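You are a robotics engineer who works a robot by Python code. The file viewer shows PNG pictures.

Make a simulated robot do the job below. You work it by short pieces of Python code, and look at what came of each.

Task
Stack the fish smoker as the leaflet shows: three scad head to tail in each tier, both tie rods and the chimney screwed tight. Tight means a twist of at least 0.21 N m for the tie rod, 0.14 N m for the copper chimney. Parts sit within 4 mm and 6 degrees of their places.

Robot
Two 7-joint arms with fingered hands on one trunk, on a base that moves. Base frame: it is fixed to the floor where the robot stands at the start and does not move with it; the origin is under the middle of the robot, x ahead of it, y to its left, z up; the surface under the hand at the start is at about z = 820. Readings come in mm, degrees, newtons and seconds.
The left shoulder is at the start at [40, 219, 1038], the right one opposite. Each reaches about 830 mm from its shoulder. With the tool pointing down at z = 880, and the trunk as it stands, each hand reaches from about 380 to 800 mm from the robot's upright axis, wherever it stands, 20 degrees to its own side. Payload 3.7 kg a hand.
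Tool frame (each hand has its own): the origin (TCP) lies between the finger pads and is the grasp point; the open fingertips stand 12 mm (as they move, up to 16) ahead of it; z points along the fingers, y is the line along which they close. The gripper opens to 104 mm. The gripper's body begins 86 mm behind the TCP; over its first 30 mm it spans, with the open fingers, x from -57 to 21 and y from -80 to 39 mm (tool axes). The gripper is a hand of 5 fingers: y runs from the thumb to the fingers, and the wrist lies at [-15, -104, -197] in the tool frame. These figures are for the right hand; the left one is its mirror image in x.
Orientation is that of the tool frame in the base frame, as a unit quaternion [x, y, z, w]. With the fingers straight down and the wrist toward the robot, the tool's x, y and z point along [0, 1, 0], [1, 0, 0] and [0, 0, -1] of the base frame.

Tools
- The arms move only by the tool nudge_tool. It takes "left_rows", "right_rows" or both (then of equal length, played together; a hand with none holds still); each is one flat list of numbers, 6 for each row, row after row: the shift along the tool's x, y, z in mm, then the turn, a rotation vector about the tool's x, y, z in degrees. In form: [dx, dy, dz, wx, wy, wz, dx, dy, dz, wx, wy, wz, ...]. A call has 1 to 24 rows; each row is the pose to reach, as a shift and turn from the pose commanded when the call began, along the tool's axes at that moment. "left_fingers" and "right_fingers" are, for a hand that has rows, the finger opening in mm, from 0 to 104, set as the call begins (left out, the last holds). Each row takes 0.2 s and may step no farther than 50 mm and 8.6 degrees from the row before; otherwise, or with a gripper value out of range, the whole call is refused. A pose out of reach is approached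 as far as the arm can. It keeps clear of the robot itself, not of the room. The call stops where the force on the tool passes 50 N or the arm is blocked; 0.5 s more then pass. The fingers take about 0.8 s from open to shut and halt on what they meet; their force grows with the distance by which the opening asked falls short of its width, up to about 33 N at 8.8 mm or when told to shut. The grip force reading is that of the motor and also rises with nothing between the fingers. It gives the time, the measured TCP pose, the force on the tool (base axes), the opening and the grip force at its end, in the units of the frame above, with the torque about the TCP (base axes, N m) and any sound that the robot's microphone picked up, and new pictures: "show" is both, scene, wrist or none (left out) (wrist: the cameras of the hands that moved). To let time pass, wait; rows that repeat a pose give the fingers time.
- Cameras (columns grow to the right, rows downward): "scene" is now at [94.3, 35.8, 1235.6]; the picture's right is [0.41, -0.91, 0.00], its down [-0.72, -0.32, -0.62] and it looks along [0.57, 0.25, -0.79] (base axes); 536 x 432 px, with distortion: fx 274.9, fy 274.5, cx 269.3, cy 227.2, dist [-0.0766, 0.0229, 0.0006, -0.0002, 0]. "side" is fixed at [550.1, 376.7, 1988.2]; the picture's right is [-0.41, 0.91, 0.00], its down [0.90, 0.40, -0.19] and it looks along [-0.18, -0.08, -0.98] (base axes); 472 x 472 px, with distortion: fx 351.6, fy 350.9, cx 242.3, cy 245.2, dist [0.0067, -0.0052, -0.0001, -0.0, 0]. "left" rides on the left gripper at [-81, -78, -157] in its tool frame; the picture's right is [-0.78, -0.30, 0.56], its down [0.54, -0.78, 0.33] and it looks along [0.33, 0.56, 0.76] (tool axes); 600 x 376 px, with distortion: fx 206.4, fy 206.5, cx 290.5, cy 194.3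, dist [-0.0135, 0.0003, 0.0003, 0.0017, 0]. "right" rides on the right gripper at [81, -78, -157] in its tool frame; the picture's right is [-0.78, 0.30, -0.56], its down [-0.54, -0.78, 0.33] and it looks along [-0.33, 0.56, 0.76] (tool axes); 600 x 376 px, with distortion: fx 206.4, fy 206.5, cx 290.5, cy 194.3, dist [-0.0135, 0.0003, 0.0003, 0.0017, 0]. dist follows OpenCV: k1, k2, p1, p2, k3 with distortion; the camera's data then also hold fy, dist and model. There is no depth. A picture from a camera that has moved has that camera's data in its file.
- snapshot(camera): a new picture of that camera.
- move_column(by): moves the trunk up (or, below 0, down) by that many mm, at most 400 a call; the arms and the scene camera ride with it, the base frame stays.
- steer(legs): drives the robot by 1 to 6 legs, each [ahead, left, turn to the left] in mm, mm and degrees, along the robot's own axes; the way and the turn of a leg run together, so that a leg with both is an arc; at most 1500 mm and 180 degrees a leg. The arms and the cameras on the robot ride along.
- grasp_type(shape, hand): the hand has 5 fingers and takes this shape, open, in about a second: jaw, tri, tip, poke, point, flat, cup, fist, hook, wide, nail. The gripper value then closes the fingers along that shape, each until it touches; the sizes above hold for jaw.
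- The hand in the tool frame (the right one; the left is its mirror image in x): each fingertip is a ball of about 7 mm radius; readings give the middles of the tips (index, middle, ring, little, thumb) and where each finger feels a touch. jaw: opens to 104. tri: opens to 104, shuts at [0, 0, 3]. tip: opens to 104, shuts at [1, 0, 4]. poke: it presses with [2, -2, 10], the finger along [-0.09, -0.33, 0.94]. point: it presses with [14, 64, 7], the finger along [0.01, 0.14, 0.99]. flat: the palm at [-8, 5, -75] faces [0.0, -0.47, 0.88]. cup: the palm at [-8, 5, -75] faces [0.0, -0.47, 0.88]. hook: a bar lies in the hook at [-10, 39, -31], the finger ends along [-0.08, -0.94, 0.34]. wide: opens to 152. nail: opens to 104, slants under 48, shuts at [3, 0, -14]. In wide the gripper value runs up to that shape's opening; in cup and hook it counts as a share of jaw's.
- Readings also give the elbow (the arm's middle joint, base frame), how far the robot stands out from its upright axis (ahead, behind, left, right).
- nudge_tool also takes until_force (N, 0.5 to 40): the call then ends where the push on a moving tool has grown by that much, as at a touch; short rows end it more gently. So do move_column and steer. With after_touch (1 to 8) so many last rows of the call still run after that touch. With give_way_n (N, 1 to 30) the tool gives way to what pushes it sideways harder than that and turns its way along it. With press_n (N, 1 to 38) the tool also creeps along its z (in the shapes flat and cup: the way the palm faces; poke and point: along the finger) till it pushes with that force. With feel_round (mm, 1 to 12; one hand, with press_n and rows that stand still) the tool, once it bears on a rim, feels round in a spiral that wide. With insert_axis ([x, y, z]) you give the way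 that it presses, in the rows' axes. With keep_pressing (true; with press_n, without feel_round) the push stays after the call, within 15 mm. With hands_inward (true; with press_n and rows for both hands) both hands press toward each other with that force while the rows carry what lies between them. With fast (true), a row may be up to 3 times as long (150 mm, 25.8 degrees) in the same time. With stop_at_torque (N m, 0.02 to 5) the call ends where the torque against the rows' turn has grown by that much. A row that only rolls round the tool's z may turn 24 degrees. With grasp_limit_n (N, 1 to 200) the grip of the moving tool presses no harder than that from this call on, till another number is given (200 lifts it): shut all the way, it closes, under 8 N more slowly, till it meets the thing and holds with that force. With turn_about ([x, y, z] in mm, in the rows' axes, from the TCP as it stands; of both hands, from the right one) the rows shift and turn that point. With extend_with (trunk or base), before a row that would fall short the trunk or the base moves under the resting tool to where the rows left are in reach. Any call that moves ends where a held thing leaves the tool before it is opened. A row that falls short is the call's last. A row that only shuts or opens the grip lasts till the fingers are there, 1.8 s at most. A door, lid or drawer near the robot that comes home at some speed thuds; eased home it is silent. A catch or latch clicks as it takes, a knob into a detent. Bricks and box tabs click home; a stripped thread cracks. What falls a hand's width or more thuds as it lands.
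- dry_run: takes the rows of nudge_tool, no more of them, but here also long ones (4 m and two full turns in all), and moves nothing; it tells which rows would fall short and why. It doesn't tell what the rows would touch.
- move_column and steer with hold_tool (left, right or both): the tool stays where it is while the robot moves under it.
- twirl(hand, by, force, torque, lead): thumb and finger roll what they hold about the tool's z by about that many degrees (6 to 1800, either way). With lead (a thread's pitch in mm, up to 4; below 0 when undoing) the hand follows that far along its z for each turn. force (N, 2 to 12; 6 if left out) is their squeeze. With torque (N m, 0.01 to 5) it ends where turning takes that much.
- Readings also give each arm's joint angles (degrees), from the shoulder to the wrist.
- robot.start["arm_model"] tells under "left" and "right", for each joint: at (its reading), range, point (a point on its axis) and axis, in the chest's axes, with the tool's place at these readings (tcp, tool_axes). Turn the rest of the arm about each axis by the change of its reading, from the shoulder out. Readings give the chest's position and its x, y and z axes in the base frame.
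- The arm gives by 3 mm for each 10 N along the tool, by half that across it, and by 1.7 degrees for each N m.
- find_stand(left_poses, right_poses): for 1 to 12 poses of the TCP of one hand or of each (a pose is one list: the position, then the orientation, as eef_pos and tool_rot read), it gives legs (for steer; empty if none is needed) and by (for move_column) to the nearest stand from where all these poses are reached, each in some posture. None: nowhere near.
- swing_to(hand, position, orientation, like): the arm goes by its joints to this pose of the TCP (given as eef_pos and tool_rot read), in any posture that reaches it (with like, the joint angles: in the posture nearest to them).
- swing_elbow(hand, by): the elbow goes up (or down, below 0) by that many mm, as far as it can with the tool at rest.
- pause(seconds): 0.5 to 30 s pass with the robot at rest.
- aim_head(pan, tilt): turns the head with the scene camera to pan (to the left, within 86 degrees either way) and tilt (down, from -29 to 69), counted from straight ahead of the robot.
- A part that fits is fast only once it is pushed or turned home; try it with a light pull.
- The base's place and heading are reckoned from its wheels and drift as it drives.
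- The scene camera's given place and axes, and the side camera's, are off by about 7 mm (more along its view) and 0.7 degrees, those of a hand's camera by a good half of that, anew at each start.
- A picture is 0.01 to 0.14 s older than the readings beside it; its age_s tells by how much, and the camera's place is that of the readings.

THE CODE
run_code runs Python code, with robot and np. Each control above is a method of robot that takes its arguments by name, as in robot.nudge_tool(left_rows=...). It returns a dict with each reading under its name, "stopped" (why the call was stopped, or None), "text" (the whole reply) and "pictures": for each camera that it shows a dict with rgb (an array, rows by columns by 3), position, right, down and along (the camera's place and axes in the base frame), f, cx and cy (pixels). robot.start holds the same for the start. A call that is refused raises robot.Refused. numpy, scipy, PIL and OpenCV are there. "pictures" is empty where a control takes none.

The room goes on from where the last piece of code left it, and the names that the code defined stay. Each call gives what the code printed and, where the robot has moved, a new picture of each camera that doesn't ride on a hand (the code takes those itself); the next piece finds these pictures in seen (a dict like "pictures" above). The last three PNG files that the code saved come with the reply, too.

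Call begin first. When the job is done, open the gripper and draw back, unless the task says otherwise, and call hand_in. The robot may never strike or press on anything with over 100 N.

Request:
begin()

```text
The code runs in /workdir/runs/start0.
time_s: 0.0
left_eef_pos: [337.7, 490.9, 1102.5]
left_tool_rot: [0.707, 0.707, -0.001, 0.001]
left_wrist_force: [0.0, -0.1, 0.9]
left_wrist_torque: [0.0, -0.01, 0.0]
left_gripper_width: 103.5
left_finger_force: 0.0
left_shape: jaw
left_fingertips: [[-6.4, 58.3, 2.8], [11.2, 59.9, 4.3], [27.9, 60.3, -0.2], [43.5, 56.2, -19.0], [-0.2, -58.6, 1.8]]
left_joint angles: [-4.7, 93.2, 57.1, 97.5, 94.5, -104.9, 10.4]
left_elbow: [55.3, 535.9, 1074.6]
right_eef_pos: [425.0, 25.4, 1058.3]
right_tool_rot: [0.707, 0.707, -0.001, 0.0]
right_wrist_force: [0.1, 0.6, -0.2]
right_wrist_torque: [0.0, 0.01, 0.03]
right_gripper_width: 103.8
right_finger_force: 0.1
right_shape: jaw
right_fingertips: [[6.6, 57.2, 2.9], [-11.6, 59.7, 3.9], [-27.9, 58.7, -0.6], [-43.5, 56.6, -19.6], [0.2, -58.3, 2.4]]
right_joint angles: [104.5, 9.4, -63.0, 100.4, 70.3, -115.2, 81.2]
right_elbow: [342.7, -252.6, 1124.0]
trunk travel left (down, up): [-275.0, 196.0]
robot x, y, heading: [4.0, 0.6, 0.2]
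stands out: [501.0, 409.0, 593.0, 313.0]
chest position: [1.0, 2.0, 1038.2]
chest axes: [[1.0, 0.0, -0.0007], [0.0, 1.0, -0.0023], [0.0007, 0.0023, 1.0]]
head pan, tilt: [24.2, 51.7]
at 0 s; pictures: scene, side
```

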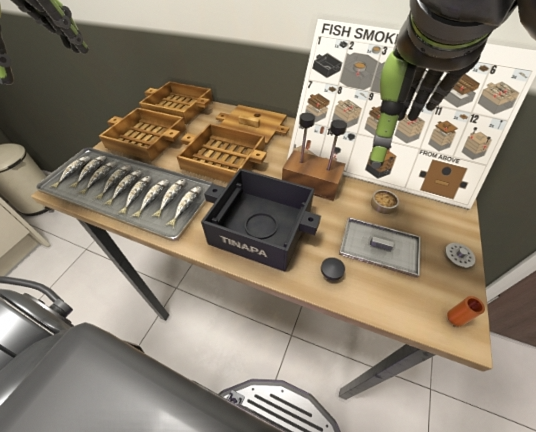

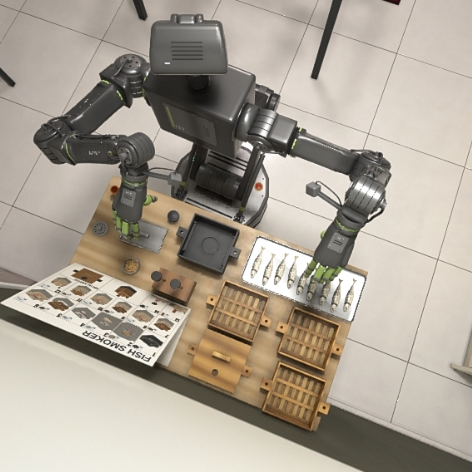

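```python
from PIL import Image
import cv2, os, json
print(os.getcwd())
print({k:(v if k not in('pictures',) else list(v.keys())) for k,v in robot.start.items() if k!='text'})
def save(p,name,scale=2,crop=None):
    im=p['rgb'] if isinstance(p,dict) else p
    im=np.asarray(im).astype(np.uint8)
    if crop: im=im[crop[1]:crop[3],crop[0]:crop[2]]
    im=cv2.resize(im,None,fx=scale,fy=scale,interpolation=cv2.INTER_CUBIC)
    Image.fromarray(im).save(name)
r=robot.snapshot(camera='right'); print(r.keys()); pr=r['pictures']['right']; print({k:v for k,v in pr.items() if k!='rgb'})
pl=robot.snapshot(camera='left')['pictures']['left']
save(pr,'r.png');save(pl,'l.png');save(robot.start['pictures']['scene'],'s.png',3)
```

```text
/workdir/runs/start0
{'stopped': None, 'time_s': 0.0, 'left_eef_pos': [337.7, 490.9, 1102.5], 'left_tool_rot': [0.707, 0.707, -0.001, 0.001], 'left_wrist_force': [0.0, -0.1, 0.9], 'left_wrist_torque': [0.0, -0.01, 0.0], 'left_gripper_width': 103.5, 'left_finger_force': 0.0, 'left_shape': 'jaw', 'left_fingertips': [[-6.4, 58.3, 2.8], [11.2, 59.9, 4.3], [27.9, 60.3, -0.2], [43.5, 56.2, -19.0], [-0.2, -58.6, 1.8]], 'left_joint angles': [-4.7, 93.2, 57.1, 97.5, 94.5, -104.9, 10.4], 'left_elbow': [55.3, 535.9, 1074.6], 'right_eef_pos': [425.0, 25.4, 1058.3], 'right_tool_rot': [0.707, 0.707, -0.001, 0.0], 'right_wrist_force': [0.1, 0.6, -0.2], 'right_wrist_torque': [0.0, 0.01, 0.03], 'right_gripper_width': 103.8, 'right_finger_force': 0.1, 'right_shape': 'jaw', 'right_fingertips': [[6.6, 57.2, 2.9], [-11.6, 59.7, 3.9], [-27.9, 58.7, -0.6], [-43.5, 56.6, -19.6], [0.2, -58.3, 2.4]], 'right_joint angles': [104.5, 9.4, -63.0, 100.4, 70.3, -115.2, 81.2], 'right_elbow': [342.7, -252.6, 1124.0], 'trunk travel left (down, up)': [-275.0, 196.0], 'robot x, y, heading':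 [4.0, 0.6, 0.2], 'stands out': [501.0, 409.0, 593.0, 313.0], 'chest position': [1.0, 2.0, 1038.2], 'chest axes': [[1.0, 0.0, -0.0007], [0.0, 1.0, -0.0023], [0.0007, 0.0023, 1.0]], 'head pan, tilt': [24.2, 51.7], 'pictures': ['scene', 'right', 'left', 'side'], 'arm_model': {'left': {'at': [-4.66, 93.25, 57.07, 97.46, 94.49, -104.89, 10.43], 'range': [[-66.0, 170.0], [-23.0, 147.0], [-147.0, 147.0], [2.0, 144.0], [-164.0, 164.0], [-115.0, 115.0], [-172.0, 172.0]], 'point': [[39.3, 148.3, 1.0], [39.3, 216.8, 1.1], [39.7, 311.8, 6.7], [52.9, 532.4, 35.6], [111.1, 535.4, 111.6], [231.3, 499.8, 266.3], [264.5, 500.0, 222.4]], 'axis': [[0.0, -1.0, -0.0023], [0.9968, 0.0002, -0.0805], [-0.0046, -0.9983, -0.0587], [0.7929, 0.0322, -0.6085], [-0.6036, 0.1785, -0.777], [-0.1454, -0.9829, -0.1129], [-0.6024, -0.0026, 0.7982]], 'slides': [False, False, False, False, False, False, False], 'tcp': [335.9, 485.5, 69.1], 'tool_axes': [[0.0008, 1.0, 0.0039], [1.0, -0.0008, 0.0008], [0.0008, 0.0039, -1.0]]}, 'right': {'at': [104.53, 9.41, -62.95, 100.36, 70.28, -115.16, 81.19], 'range': [[-66.0, 170.0], [-23.0, 147.0], [-147.0, 147.0], [2.0, 144.0], [-164.0, 164.0], [-115.0, 115.0], [-172.0, 172.0]], 'point': [[39.3, -153.0, 0.3], [39.3, -221.5, 0.1], [130.1, -237.1, 23.7], [342.7, -256.0, 88.3], [347.9, -172.4, 134.8], [318.9, 5.4, 219.7], [352.0, 5.5, 175.8]], 'axis': [[0.0, -1.0, -0.0023], [0.2516, 0.0022, -0.9678], [0.9548, -0.164, 0.2478], [-0.296, -0.4505, 0.8423], [-0.1457, 0.8928, 0.4263], [0.7888, -0.1553, 0.5947], [0.6024, 0.0032, -0.7982]], 'slides': [False, False, False, False, False, False, False], 'tcp': [423.5, 21.1, 22.6], 'tool_axes': [[-0.0003, 1.0, 0.0038], [1.0, 0.0002, 0.0008], [0.0008, 0.0038, -1.0]]}}}
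dict_keys(['stopped', 'text', 'taken', 'pictures'])
{'position': array([ 346.9,  108.7, 1215.8]), 'right': array([ 0.2961, -0.7767,  0.5559]), 'down': array([-0.7773, -0.5342, -0.3323]), 'along': array([ 0.5551, -0.3337, -0.7619]), 'f': 206.4, 'cx': 290.5, 'cy': 194.3, 'fy': 206.5, 'dist': array([-0.0135,  0.0003,  0.0003,  0.0017,  0.    ]), 'model': 'radial', 'age_s': 0.049}
at 0 s; pictures: r.png, l.png, s.png
```

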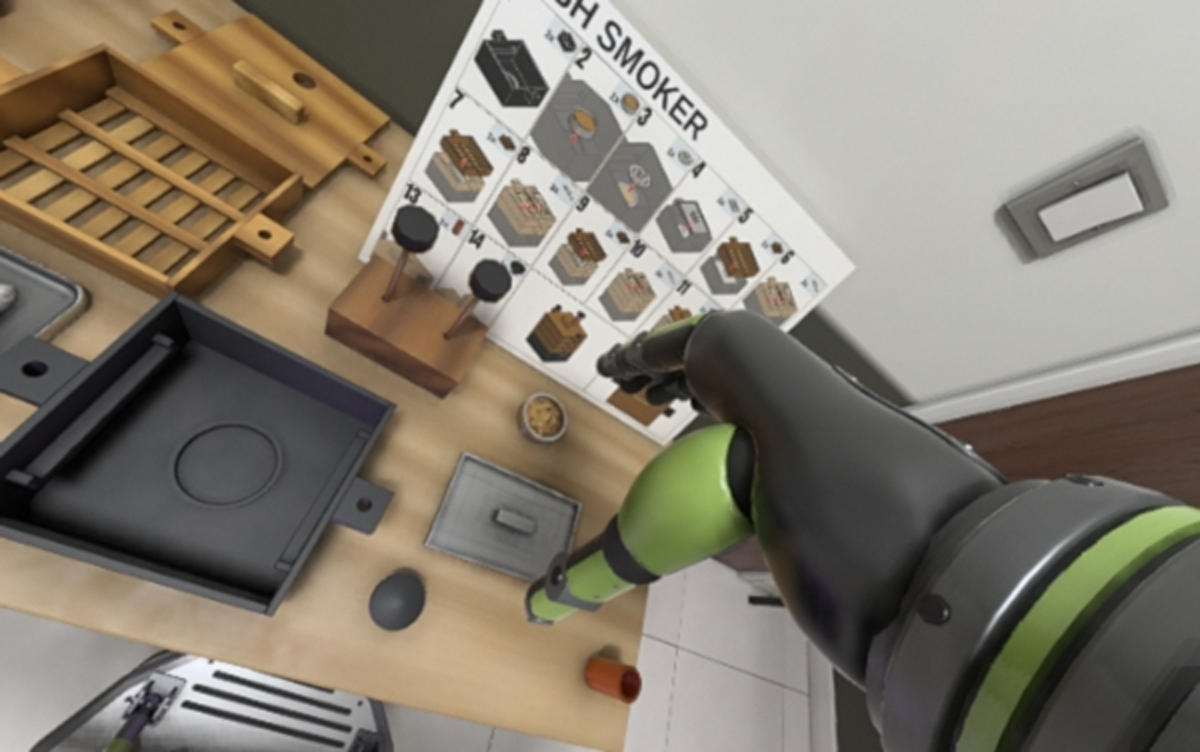

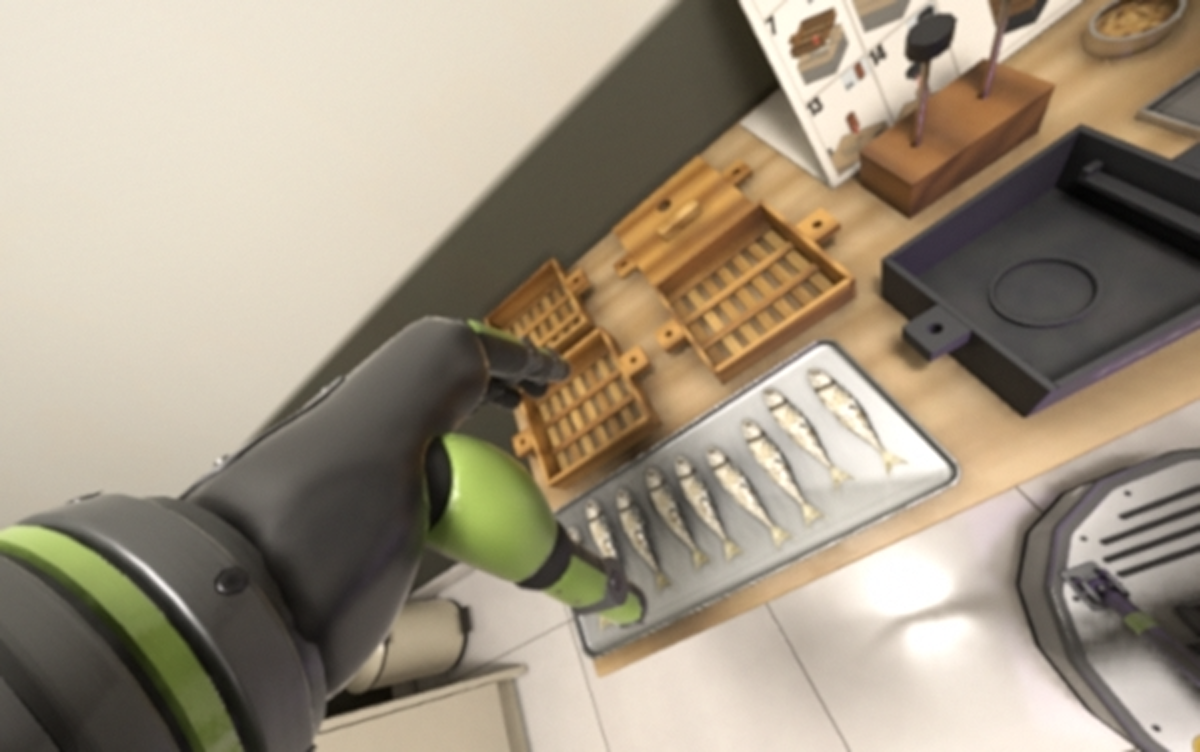

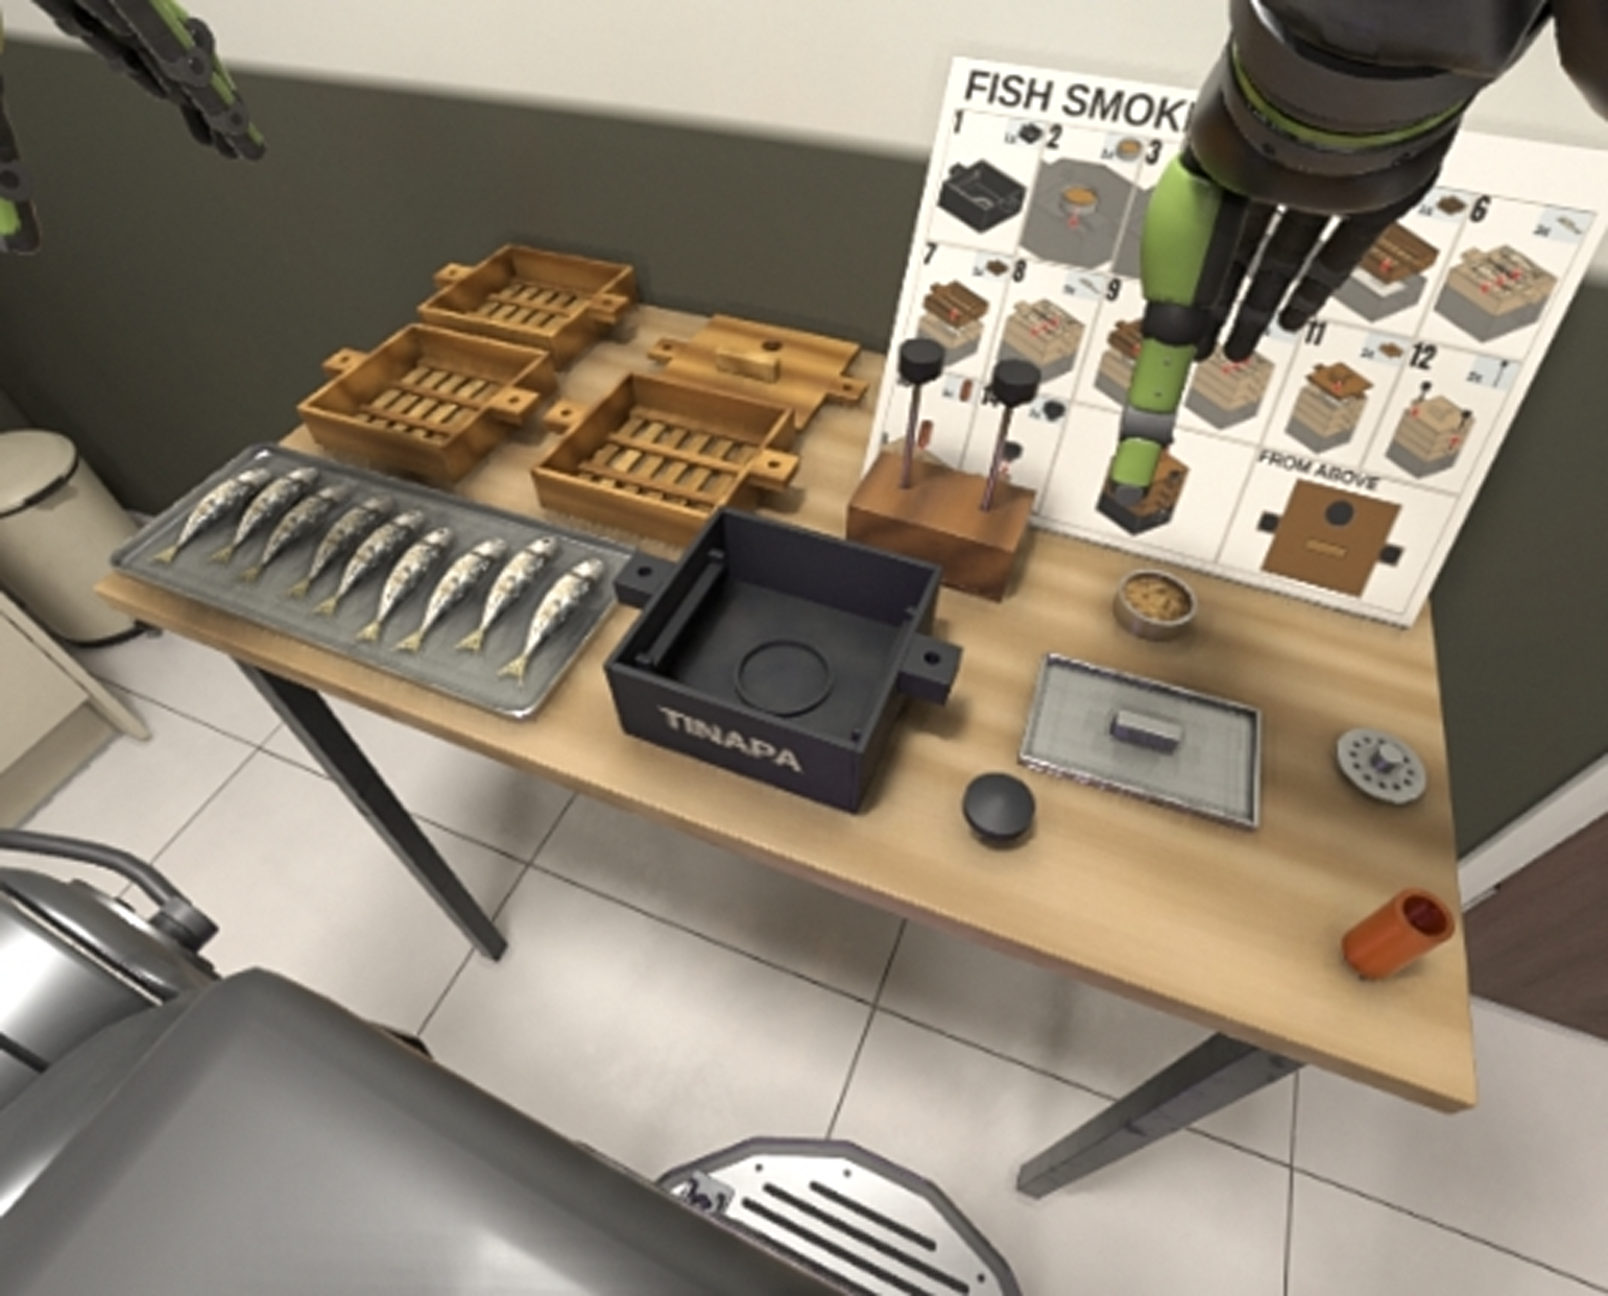

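```python
from scipy.spatial.transform import Rotation as Rot
np.set_printoptions(precision=1,suppress=True,linewidth=160)
def Kd(p):
    K=np.array([[p['f'],0,p['cx']],[0,p.get('fy',p['f']),p['cy']],[0,0,1.]])
    return K,np.array(p.get('dist',np.zeros(5)),float)
def Rc(p):
    M=np.array([p['right'],p['down'],p['along']],float).T
    U,S,Vt=np.linalg.svd(M); return U@Vt
def ray(p,u,v):
    K,d=Kd(p)
    x=cv2.undistortPoints(np.array([[[u,v]]],float),K,d)[0,0]
    r=Rc(p)@np.array([x[0],x[1],1.]); return np.array(p['position'],float), r/np.linalg.norm(r)
def onz(p,u,v,z):
    o,r=ray(p,u,v); return o+r*(z-o[2])/r[2]
def proj(p,P):
    P=np.atleast_2d(np.array(P,float)); K,d=Kd(p)
    C=(P-np.array(p['position']))@Rc(p)
    uv,_=cv2.projectPoints(C.reshape(-1,1,3),np.zeros(3),np.zeros(3),K,d)
    return uv.reshape(-1,2)
def tri(obs):
    A=np.zeros((3,3));b=np.zeros(3);rs=[]
    for p,u,v in obs:
        o,r=ray(p,u,v);M=np.eye(3)-np.outer(r,r);A+=M;b+=M@o;rs.append((o,M))
    X=np.linalg.solve(A,b)
    return X,np.array([np.linalg.norm(M@(X-o)) for o,M in rs])
S0=robot.start['pictures']['scene'];D0=robot.start['pictures']['side']
print('leaf BR',onz(S0,1410/3,625/3,820), 'BL', onz(pl,835/2,185/2,820), onz(pr,362/2,260/2,820),onz(pr,665/2,445/2,820))
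print('leaf TL',tri([(S0,952/3,57/3),(D0,153,366)]))
print('leaf TR',tri([(pr,855/2,267/2),(D0,1,303)]))
for n,(u,v) in dict(base=(785,675),cup=(1155,615),pan=(1143,745),cap=(998,815),disc=(1380,770),chim=(1375,960),t1=(670,490),t2=(430,430),t3=(530,320),lid=(755,370),f1=(560,610),f9=(215,510),tabFR=(1475,1100),tabFL=(95,588)).items():
    print(n,onz(S0,u/3,v/3,820))
save(D0,'d.png',4,(0,150,400,450))
```

```text
leaf BR [ 615.2 -198.4  820. ] BL [613.3 214.8 820. ] [612.4 212.1 820. ] [ 637.2 -213.2  820. ]
leaf TL (array([ 757.2,  224.5, 1073.1]), array([1.4, 1.4]))
leaf TR (array([ 772.2, -190.6, 1088.7]), array([0.6, 0.6]))
base [392.3 184.8 820. ]
cup [546.7 -27.  820. ]
pan [432.6 -38.4 820. ]
cap [349.3  30.1 820. ]
disc [ 474.4 -178.3  820. ]
chim [ 345.9 -177.7  820. ]
t1 [525.  347.8 820. ]
t2 [513.1 582.9 820. ]
t3 [704.8 618.  820. ]
lid [710.1 365.1 820. ]
f1 [380.6 351.9 820. ]
f9 [358.5 675.  820. ]
tabFR [ 292.1 -225.4  820. ]
tabFL [257.3 688.1 820. ]
at 0 s; pictures: d.png
```

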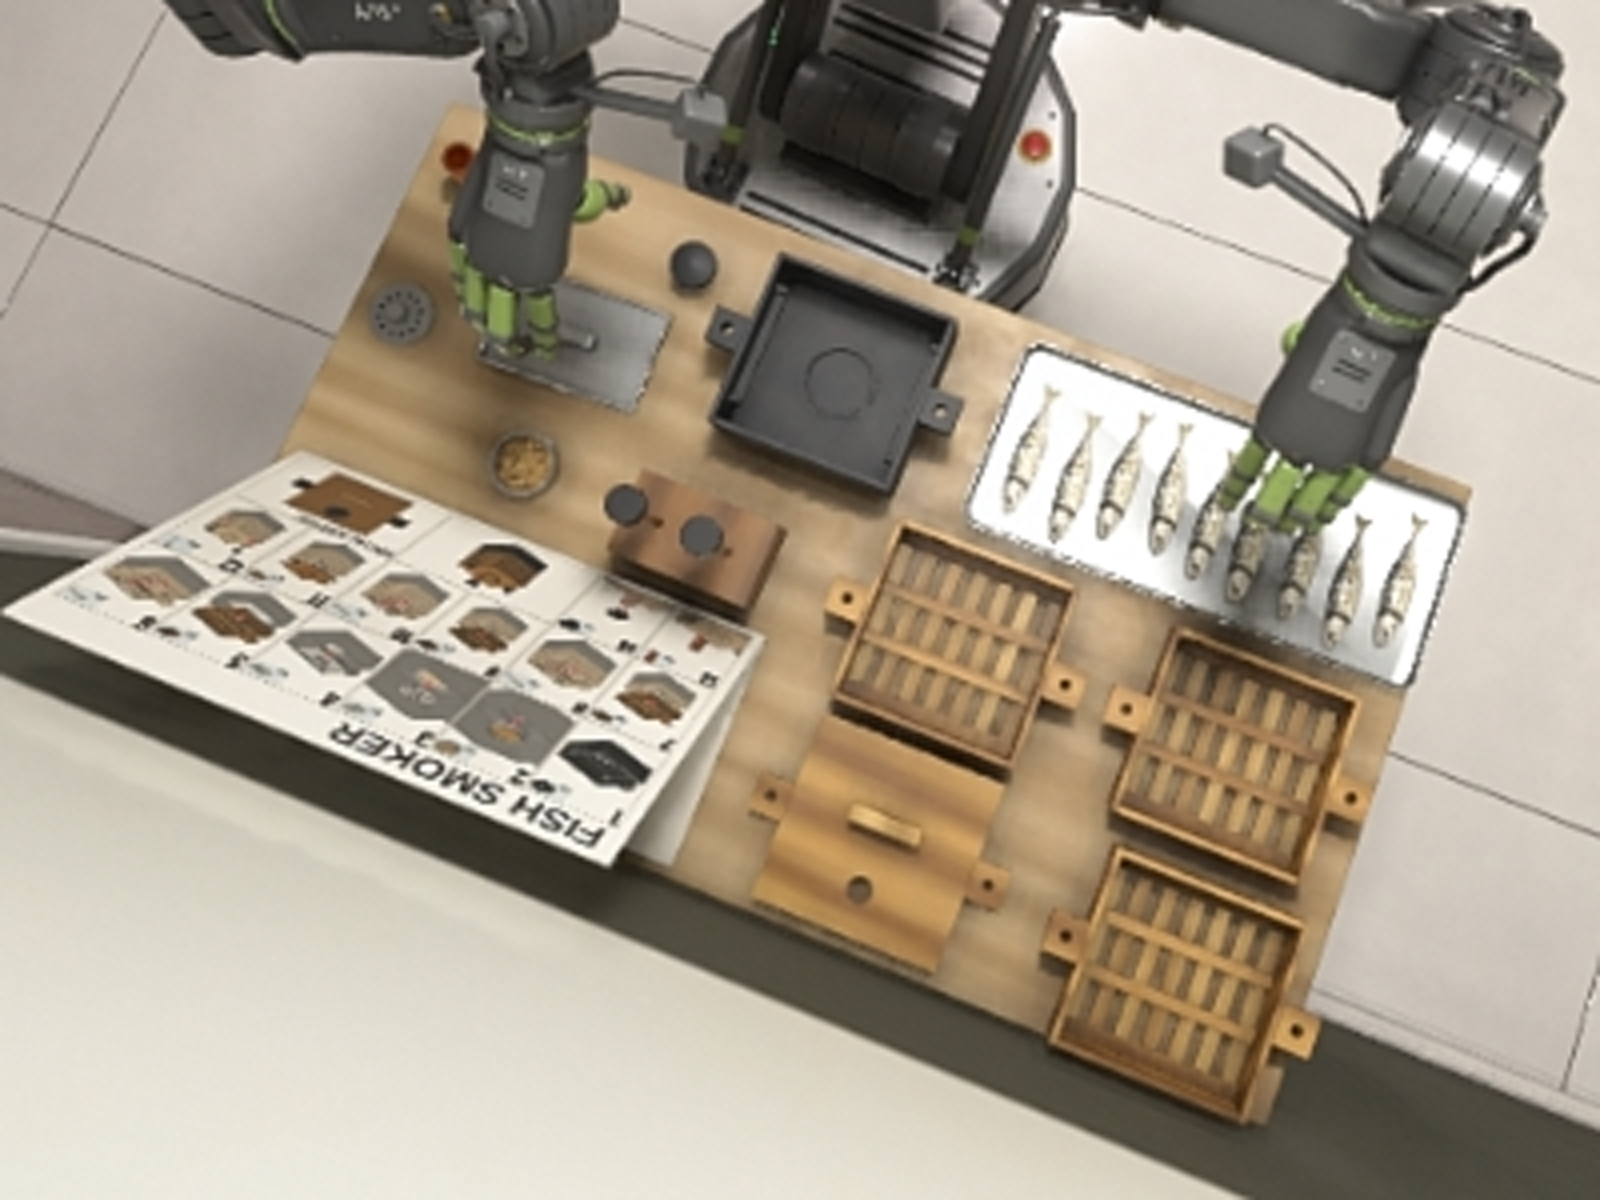

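```python
st=dict(robot.start)
def upd(r):
    global st
    st.update({k:v for k,v in r.items() if k not in('pictures',)}); return r
def pose(h): return np.array(st[h+'_eef_pos'],float), Rot.from_quat(st[h+'_tool_rot'])
R0=Rot.from_matrix(np.array([[0,1,0],[1,0,0],[0,0,-1.]]).T)
def ori(yaw=0,pitch=0,roll=0):
    # pitch>0: fingers swing forward; yaw>0: to the left; roll about forward axis
    return Rot.from_euler('z',yaw,degrees=True)*Rot.from_euler('x',roll,degrees=True)*Rot.from_euler('y',-pitch,degrees=True)*R0
def ypr(R):
    a=(R*R0.inv()).as_euler('ZXY',degrees=True); return np.array([a[0],-a[2],a[1]])
def rep(h,r=None):
    p,R=pose(h)
    print(h,'t',st['time_s'],'pos',p,'ypr',ypr(R),'F',st[h+'_wrist_force'],'T',st[h+'_wrist_torque'],'w',st[h+'_gripper_width'],'gf',st[h+'_finger_force'],'stop',st.get('stopped'))
def mkrows(h,wps,step=30,astep=7,start=None):
    p0,Q0=start if start is not None else pose(h)
    rows=[];pa,Ra=p0,Q0
    for p,R in wps:
        p=np.array(p,float); R=Ra if R is None else R
        rv=(Ra.inv()*R).as_rotvec()
        n=max(1,int(np.ceil(np.linalg.norm(p-pa)/step-1e-6)),int(np.ceil(np.degrees(np.linalg.norm(rv))/astep-1e-6)))
        for i in range(1,n+1):
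            rows.append((pa+(p-pa)*i/n,Ra*Rot.from_rotvec(rv*i/n)))
        pa,Ra=p,R
    return rows
def flat(rows,p0,Q0):
    out=[]
    for p,R in rows:
        out+=list(Q0.inv().apply(p-p0))+list(np.degrees((Q0.inv()*R).as_rotvec()))
    return [float(x) for x in out]
def path(h,wps,step=30,astep=7,fingers=None,quiet=False,hold=0,**kw):
    rows=mkrows(h,wps,step,astep); rows+= [rows[-1]]*hold
    p0,Q0=pose(h)
    while rows:
        ch,rows=rows[:24],rows[24:]
        a={h+'_rows':flat(ch,p0,Q0)}
        if fingers is not None: a[h+'_fingers']=float(fingers); fingers=None
        r=upd(robot.nudge_tool(**a,**kw))
        p0,Q0=ch[-1]
        if r['stopped']: break
    if not quiet or r['stopped']: rep(h)
    return r
def go(h,p,R=None,**kw): return path(h,[(p,R)],**kw)
def rel(h,d,**kw): return go(h,pose(h)[0]+np.array(d,float),**kw)
def dry(h,wps):
    p0,Q0=pose(h)
    r=robot.dry_run(**{h+'_rows':flat([(np.array(p,float),R) for p,R in wps],p0,Q0)}); print(r['text']); return r
def fing(h,w,n=1,**kw):
    r=upd(robot.nudge_tool(**{h+'_rows':[0.]*6*n,h+'_fingers':float(w)},**kw)); rep(h); return r
def snap(c): return robot.snapshot(camera=c)['pictures'][c]
def rectify(p,O,U,V,w,hh,res):
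    # plane picture: pixel (i,j) -> O+U*i/res+V*j/res
    ii,jj=np.meshgrid(np.arange(int(w*res)),np.arange(int(hh*res)))
    P=np.array(O,float)+ii.reshape(-1,1)/res*np.array(U,float)+jj.reshape(-1,1)/res*np.array(V,float)
    K,d=Kd(p);C=(P-np.array(p['position']))@Rc(p)
    x=C[:,0]/C[:,2];y=C[:,1]/C[:,2];r2=x*x+y*y
    k=1+d[0]*r2+d[1]*r2**2+d[4]*r2**3
    u=(x*k+2*d[2]*x*y+d[3]*(r2+2*x*x))*K[0,0]+K[0,2];v=(y*k+d[2]*(r2+2*y*y)+2*d[3]*x*y)*K[1,1]+K[1,2]
    bad=(C[:,2]<=0)|(r2>5);u[bad]=-10;v[bad]=-10
    return cv2.remap(np.asarray(p['rgb']).astype(np.uint8),u.reshape(ii.shape).astype(np.float32),v.reshape(ii.shape).astype(np.float32),cv2.INTER_CUBIC)
LV=np.array([-145,0,-260.]);LV/=np.linalg.norm(LV)
def leaf(p,res=3.5): return rectify(p,[768,230,1085],[0,-1,0],LV,450,310,res)
dry('right',[([600,-20,1040],ori(0,30))])
r=go('right',[590,-20,1040],ori(0,30),fingers=10)
print(r['text'])
p=snap('right');save(p,'r.png');save(leaf(p),'lf.png',1)
```

```text
every row is in reach
right fingertips at the last pose, as now bent (base frame): [[651.0, -15.0, 1068.0], [652.0, -32.0, 1068.0], [650.0, -49.0, 1071.0], [639.0, -64.0, 1086.0], [549.0, -20.0, 1010.0]]
right t 2.3 pos [ 589.7  -20.5 1041.1] ypr [-0.2 30.   0. ] F [-0.7, 0.3, -0.4] T [-0.01, -0.02, -0.01] w 9.1 gf 0.0 stop None
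time_s: 2.3
left_eef_pos: [338.2, 490.7, 1102.1]
left_tool_rot: [0.707, 0.707, -0.002, 0.001]
left_wrist_force: [-0.2, 0.1, -0.5]
left_wrist_torque: [-0.03, 0.01, 0.01]
left_gripper_width: 103.5
left_finger_force: 0.1
left_shape: jaw
left_fingertips: [[-6.4, 58.3, 2.8], [11.2, 59.9, 4.3], [27.9, 60.3, -0.2], [43.5, 56.2, -19.0], [-0.2, -58.6, 1.8]]
left_joint angles: [-4.7, 93.3, 57.0, 97.3, 94.5, -104.8, 10.4]
left_elbow: [53.4, 534.7, 1072.0]
right_eef_pos: [589.7, -20.5, 1041.1]
right_tool_rot: [0.684, 0.682, 0.183, 0.183]
right_wrist_force: [-0.7, 0.3, -0.4]
right_wrist_torque: [-0.01, -0.02, -0.01]
right_gripper_width: 9.1
right_finger_force: 0.0
right_shape: jaw
right_fingertips: [[5.9, 11.8, 3.9], [-10.9, 12.2, 4.2], [-28.0, 13.7, 0.9], [-42.1, 14.1, -11.6], [0.0, -13.3, 3.2]]
right_joint angles: [104.6, 22.0, -84.8, 100.5, 39.6, -84.0, 79.0]
right_elbow: [330.5, -319.2, 1113.4]
right joints allow a turn about the tool's z of: [130.0, -160.0]
trunk travel left (down, up): [-275.0, 196.0]
robot x, y, heading: [4.0, 0.6, 0.2]
stands out: [623.0, 409.0, 593.0, 376.0]
chest position: [1.2, 1.6, 1037.9]
chest axes: [[1.0, 0.0, -0.0009], [0.0, 1.0, -0.0019], [0.0009, 0.0019, 1.0]]
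head pan, tilt: [24.2, 51.7]
at 2 s; pictures: scene, side, r.png, lf.png
```

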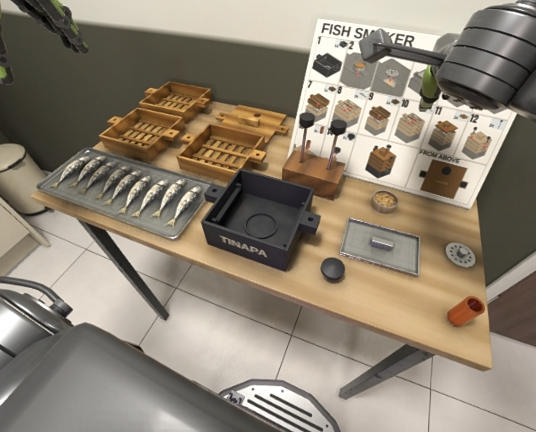

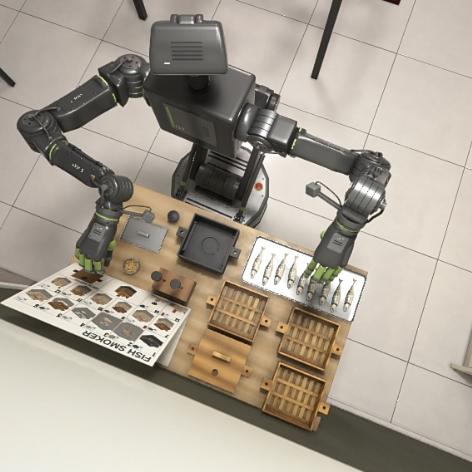

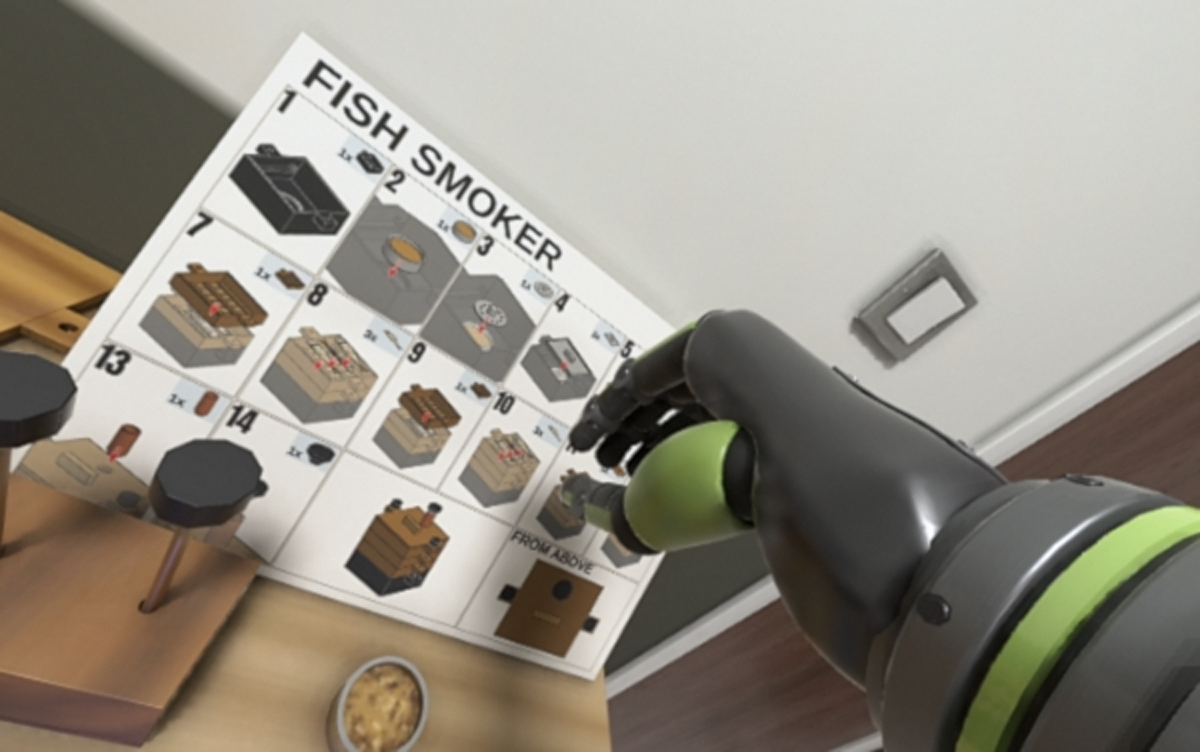

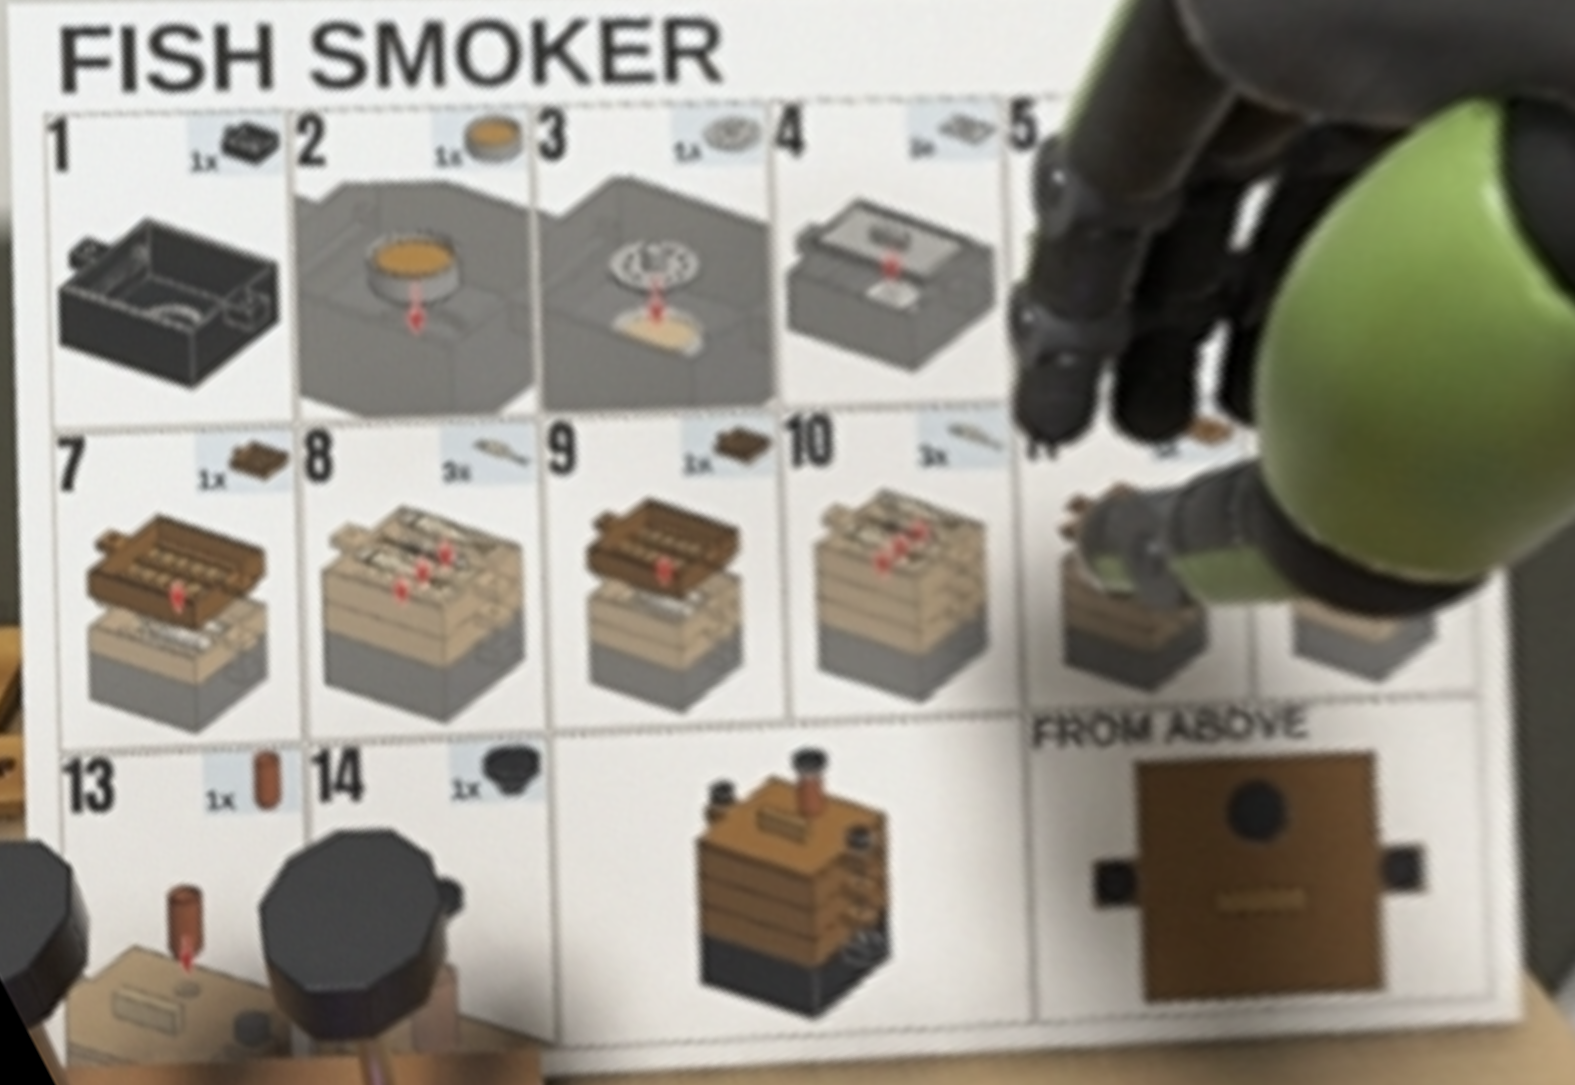

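```python
p1=p
print('TL',tri([(S0,952/3,57/3),(D0,612/4,150+866/4),(p1,303/2,32/2)]))
print('BR',tri([(S0,1410/3,625/3),(D0,303/4,150+452/4),(p1,592/2,678/2),(pr,663/2,445/2)]))
print('BL',tri([(D0,768/4,150+635/4),(pl,835/2,185/2),(pr,362/2,260/2)]))
r=go('right',[640,-230,1010],ori(-10,25))
p2=snap('right');save(p2,'r.png');save(leaf(p2),'lf.png',1)
```

```text
TL (array([ 757.4,  224.2, 1079.2]), array([5.7, 3.2, 6.6]))
BR (array([ 625.8, -202.8,  822.9]), array([9.2, 3.9, 6.6, 6.1]))
BL (array([606. , 216.3, 826.1]), array([6. , 2.4, 6.2]))
right t 4.5 pos [ 641.  -230.2 1010.2] ypr [-10.1  25.   -0. ] F [-0.4, 0.0, -0.2] T [-0.01, 0.03, 0.02] w 9.1 gf 0.0 stop None
at 5 s; pictures: scene, side, r.png, lf.png
```

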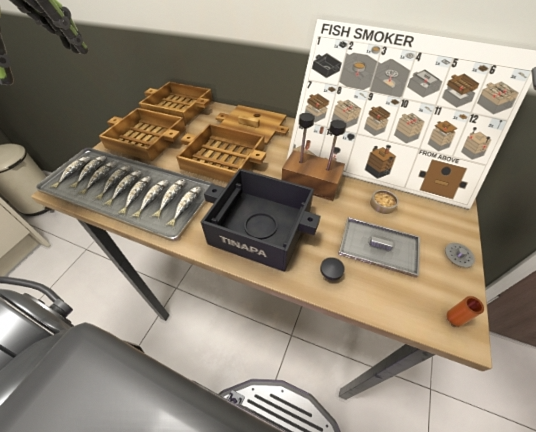

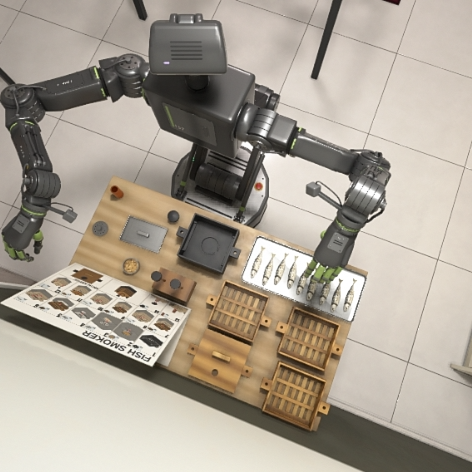

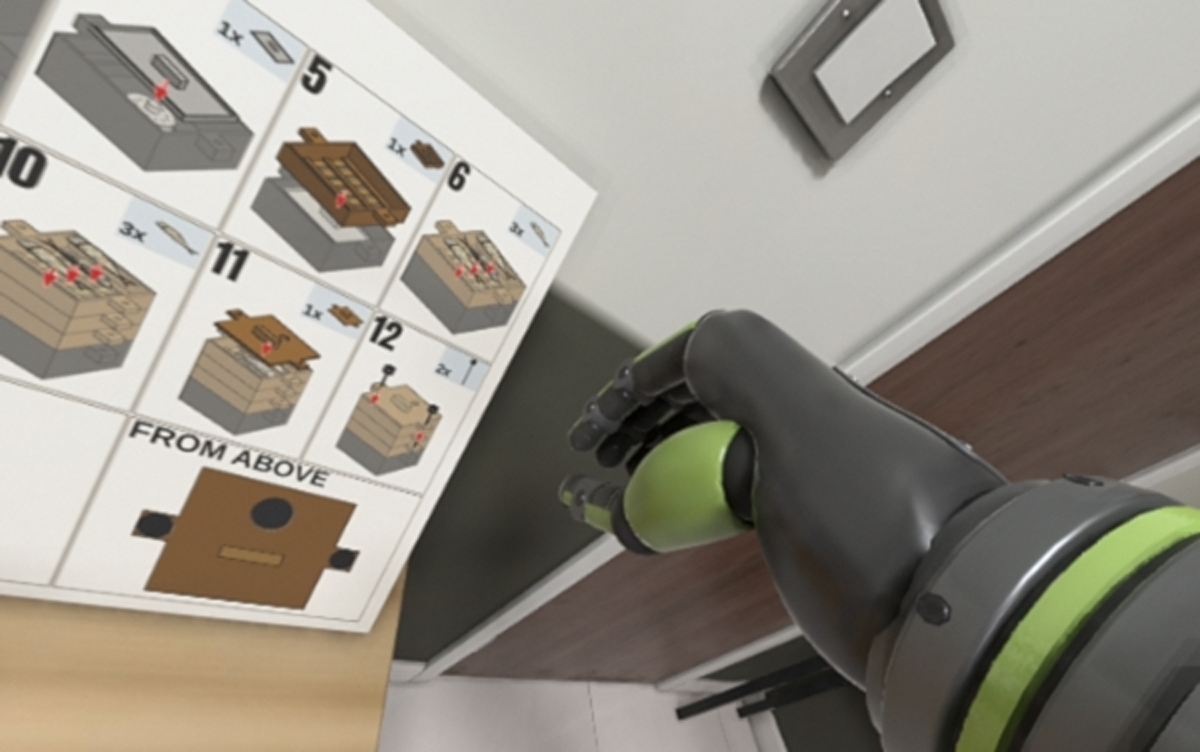

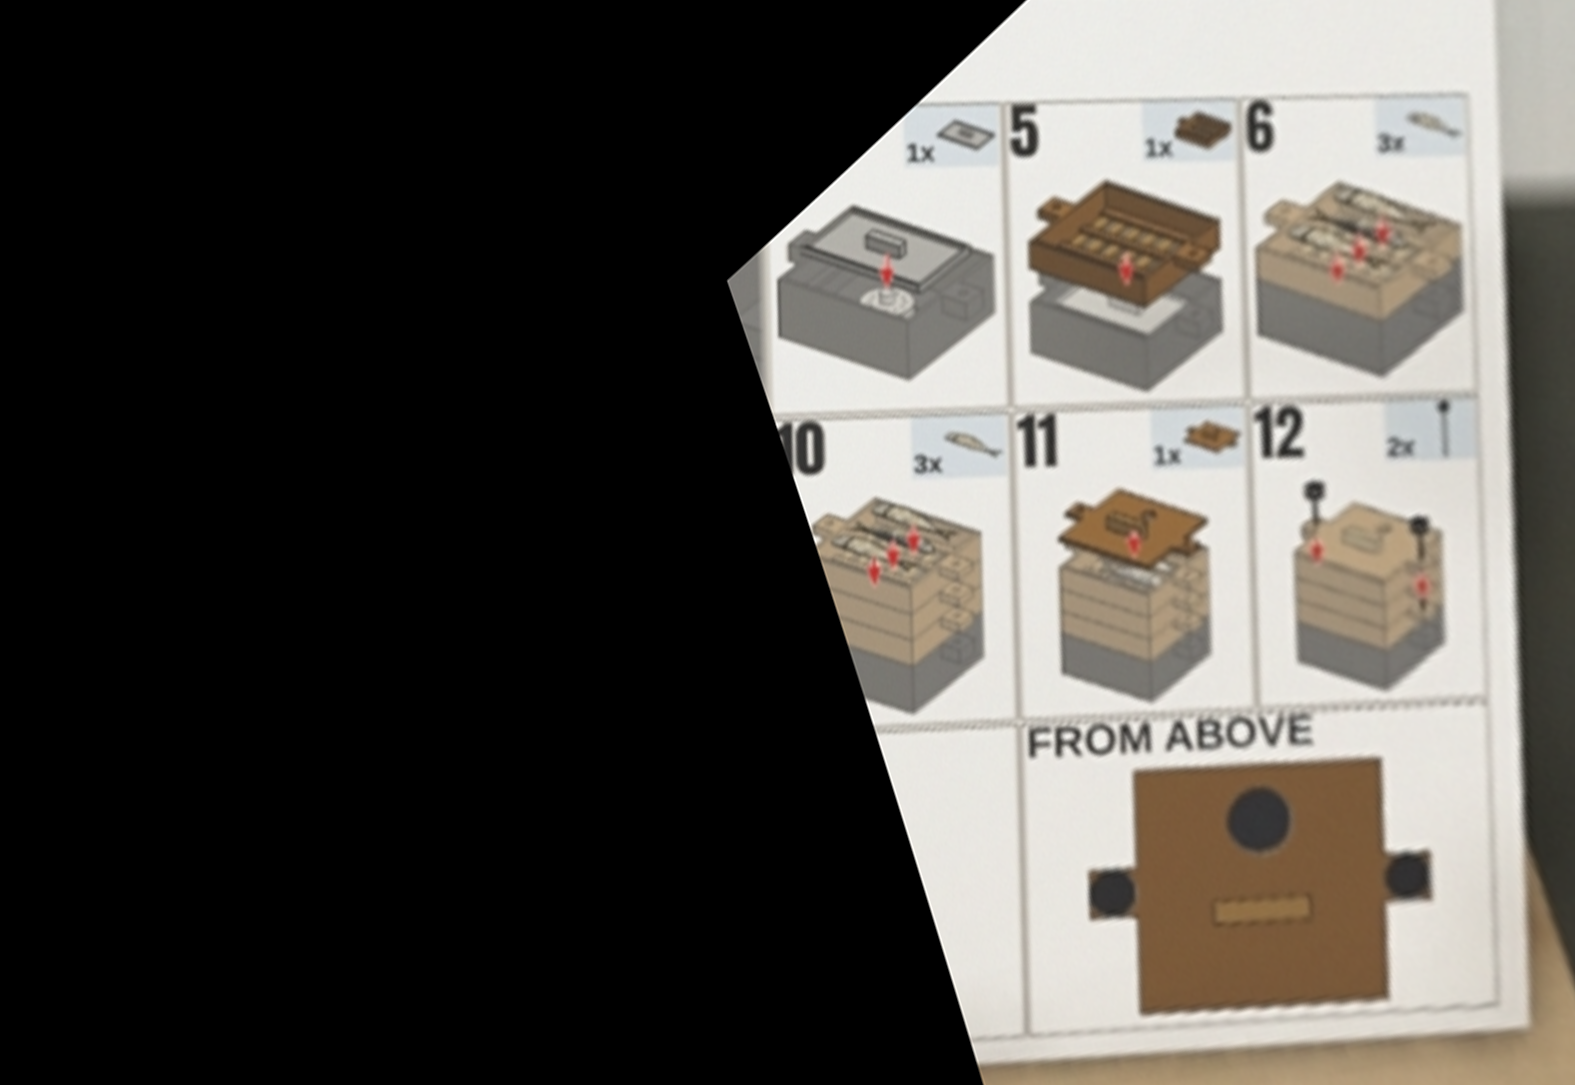

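```python
r=path('right',[([640,-290,1000],ori(-20,20)),([705,-290,965],ori(-20,20))])
p3=snap('right');save(p3,'r.png')
def leafc(p,y,z,w=90,res=10):
    c=np.array([768,y,1085.])+LV*(1085-z)/(-LV[2])
    return rectify(p,c+np.array([0,w/2,0])-LV*w/2,[0,-1,0],LV,w,w,res)
save(leafc(p3,-158,1022),'lf.png',1)
save(np.hstack([leafc(p2,-25,940),leafc(p2,-25,1020)]),'lf2.png',1)
```

```text
right t 6.2 pos [ 706.1 -287.7  965. ] ypr [-19.4  19.8  -0.1] F [-0.8, -0.5, 1.1] T [0.02, -0.03, 0.02] w 9.1 gf 0.0 stop None
at 6 s; pictures: scene, side, r.png, lf.png, lf2.png
```

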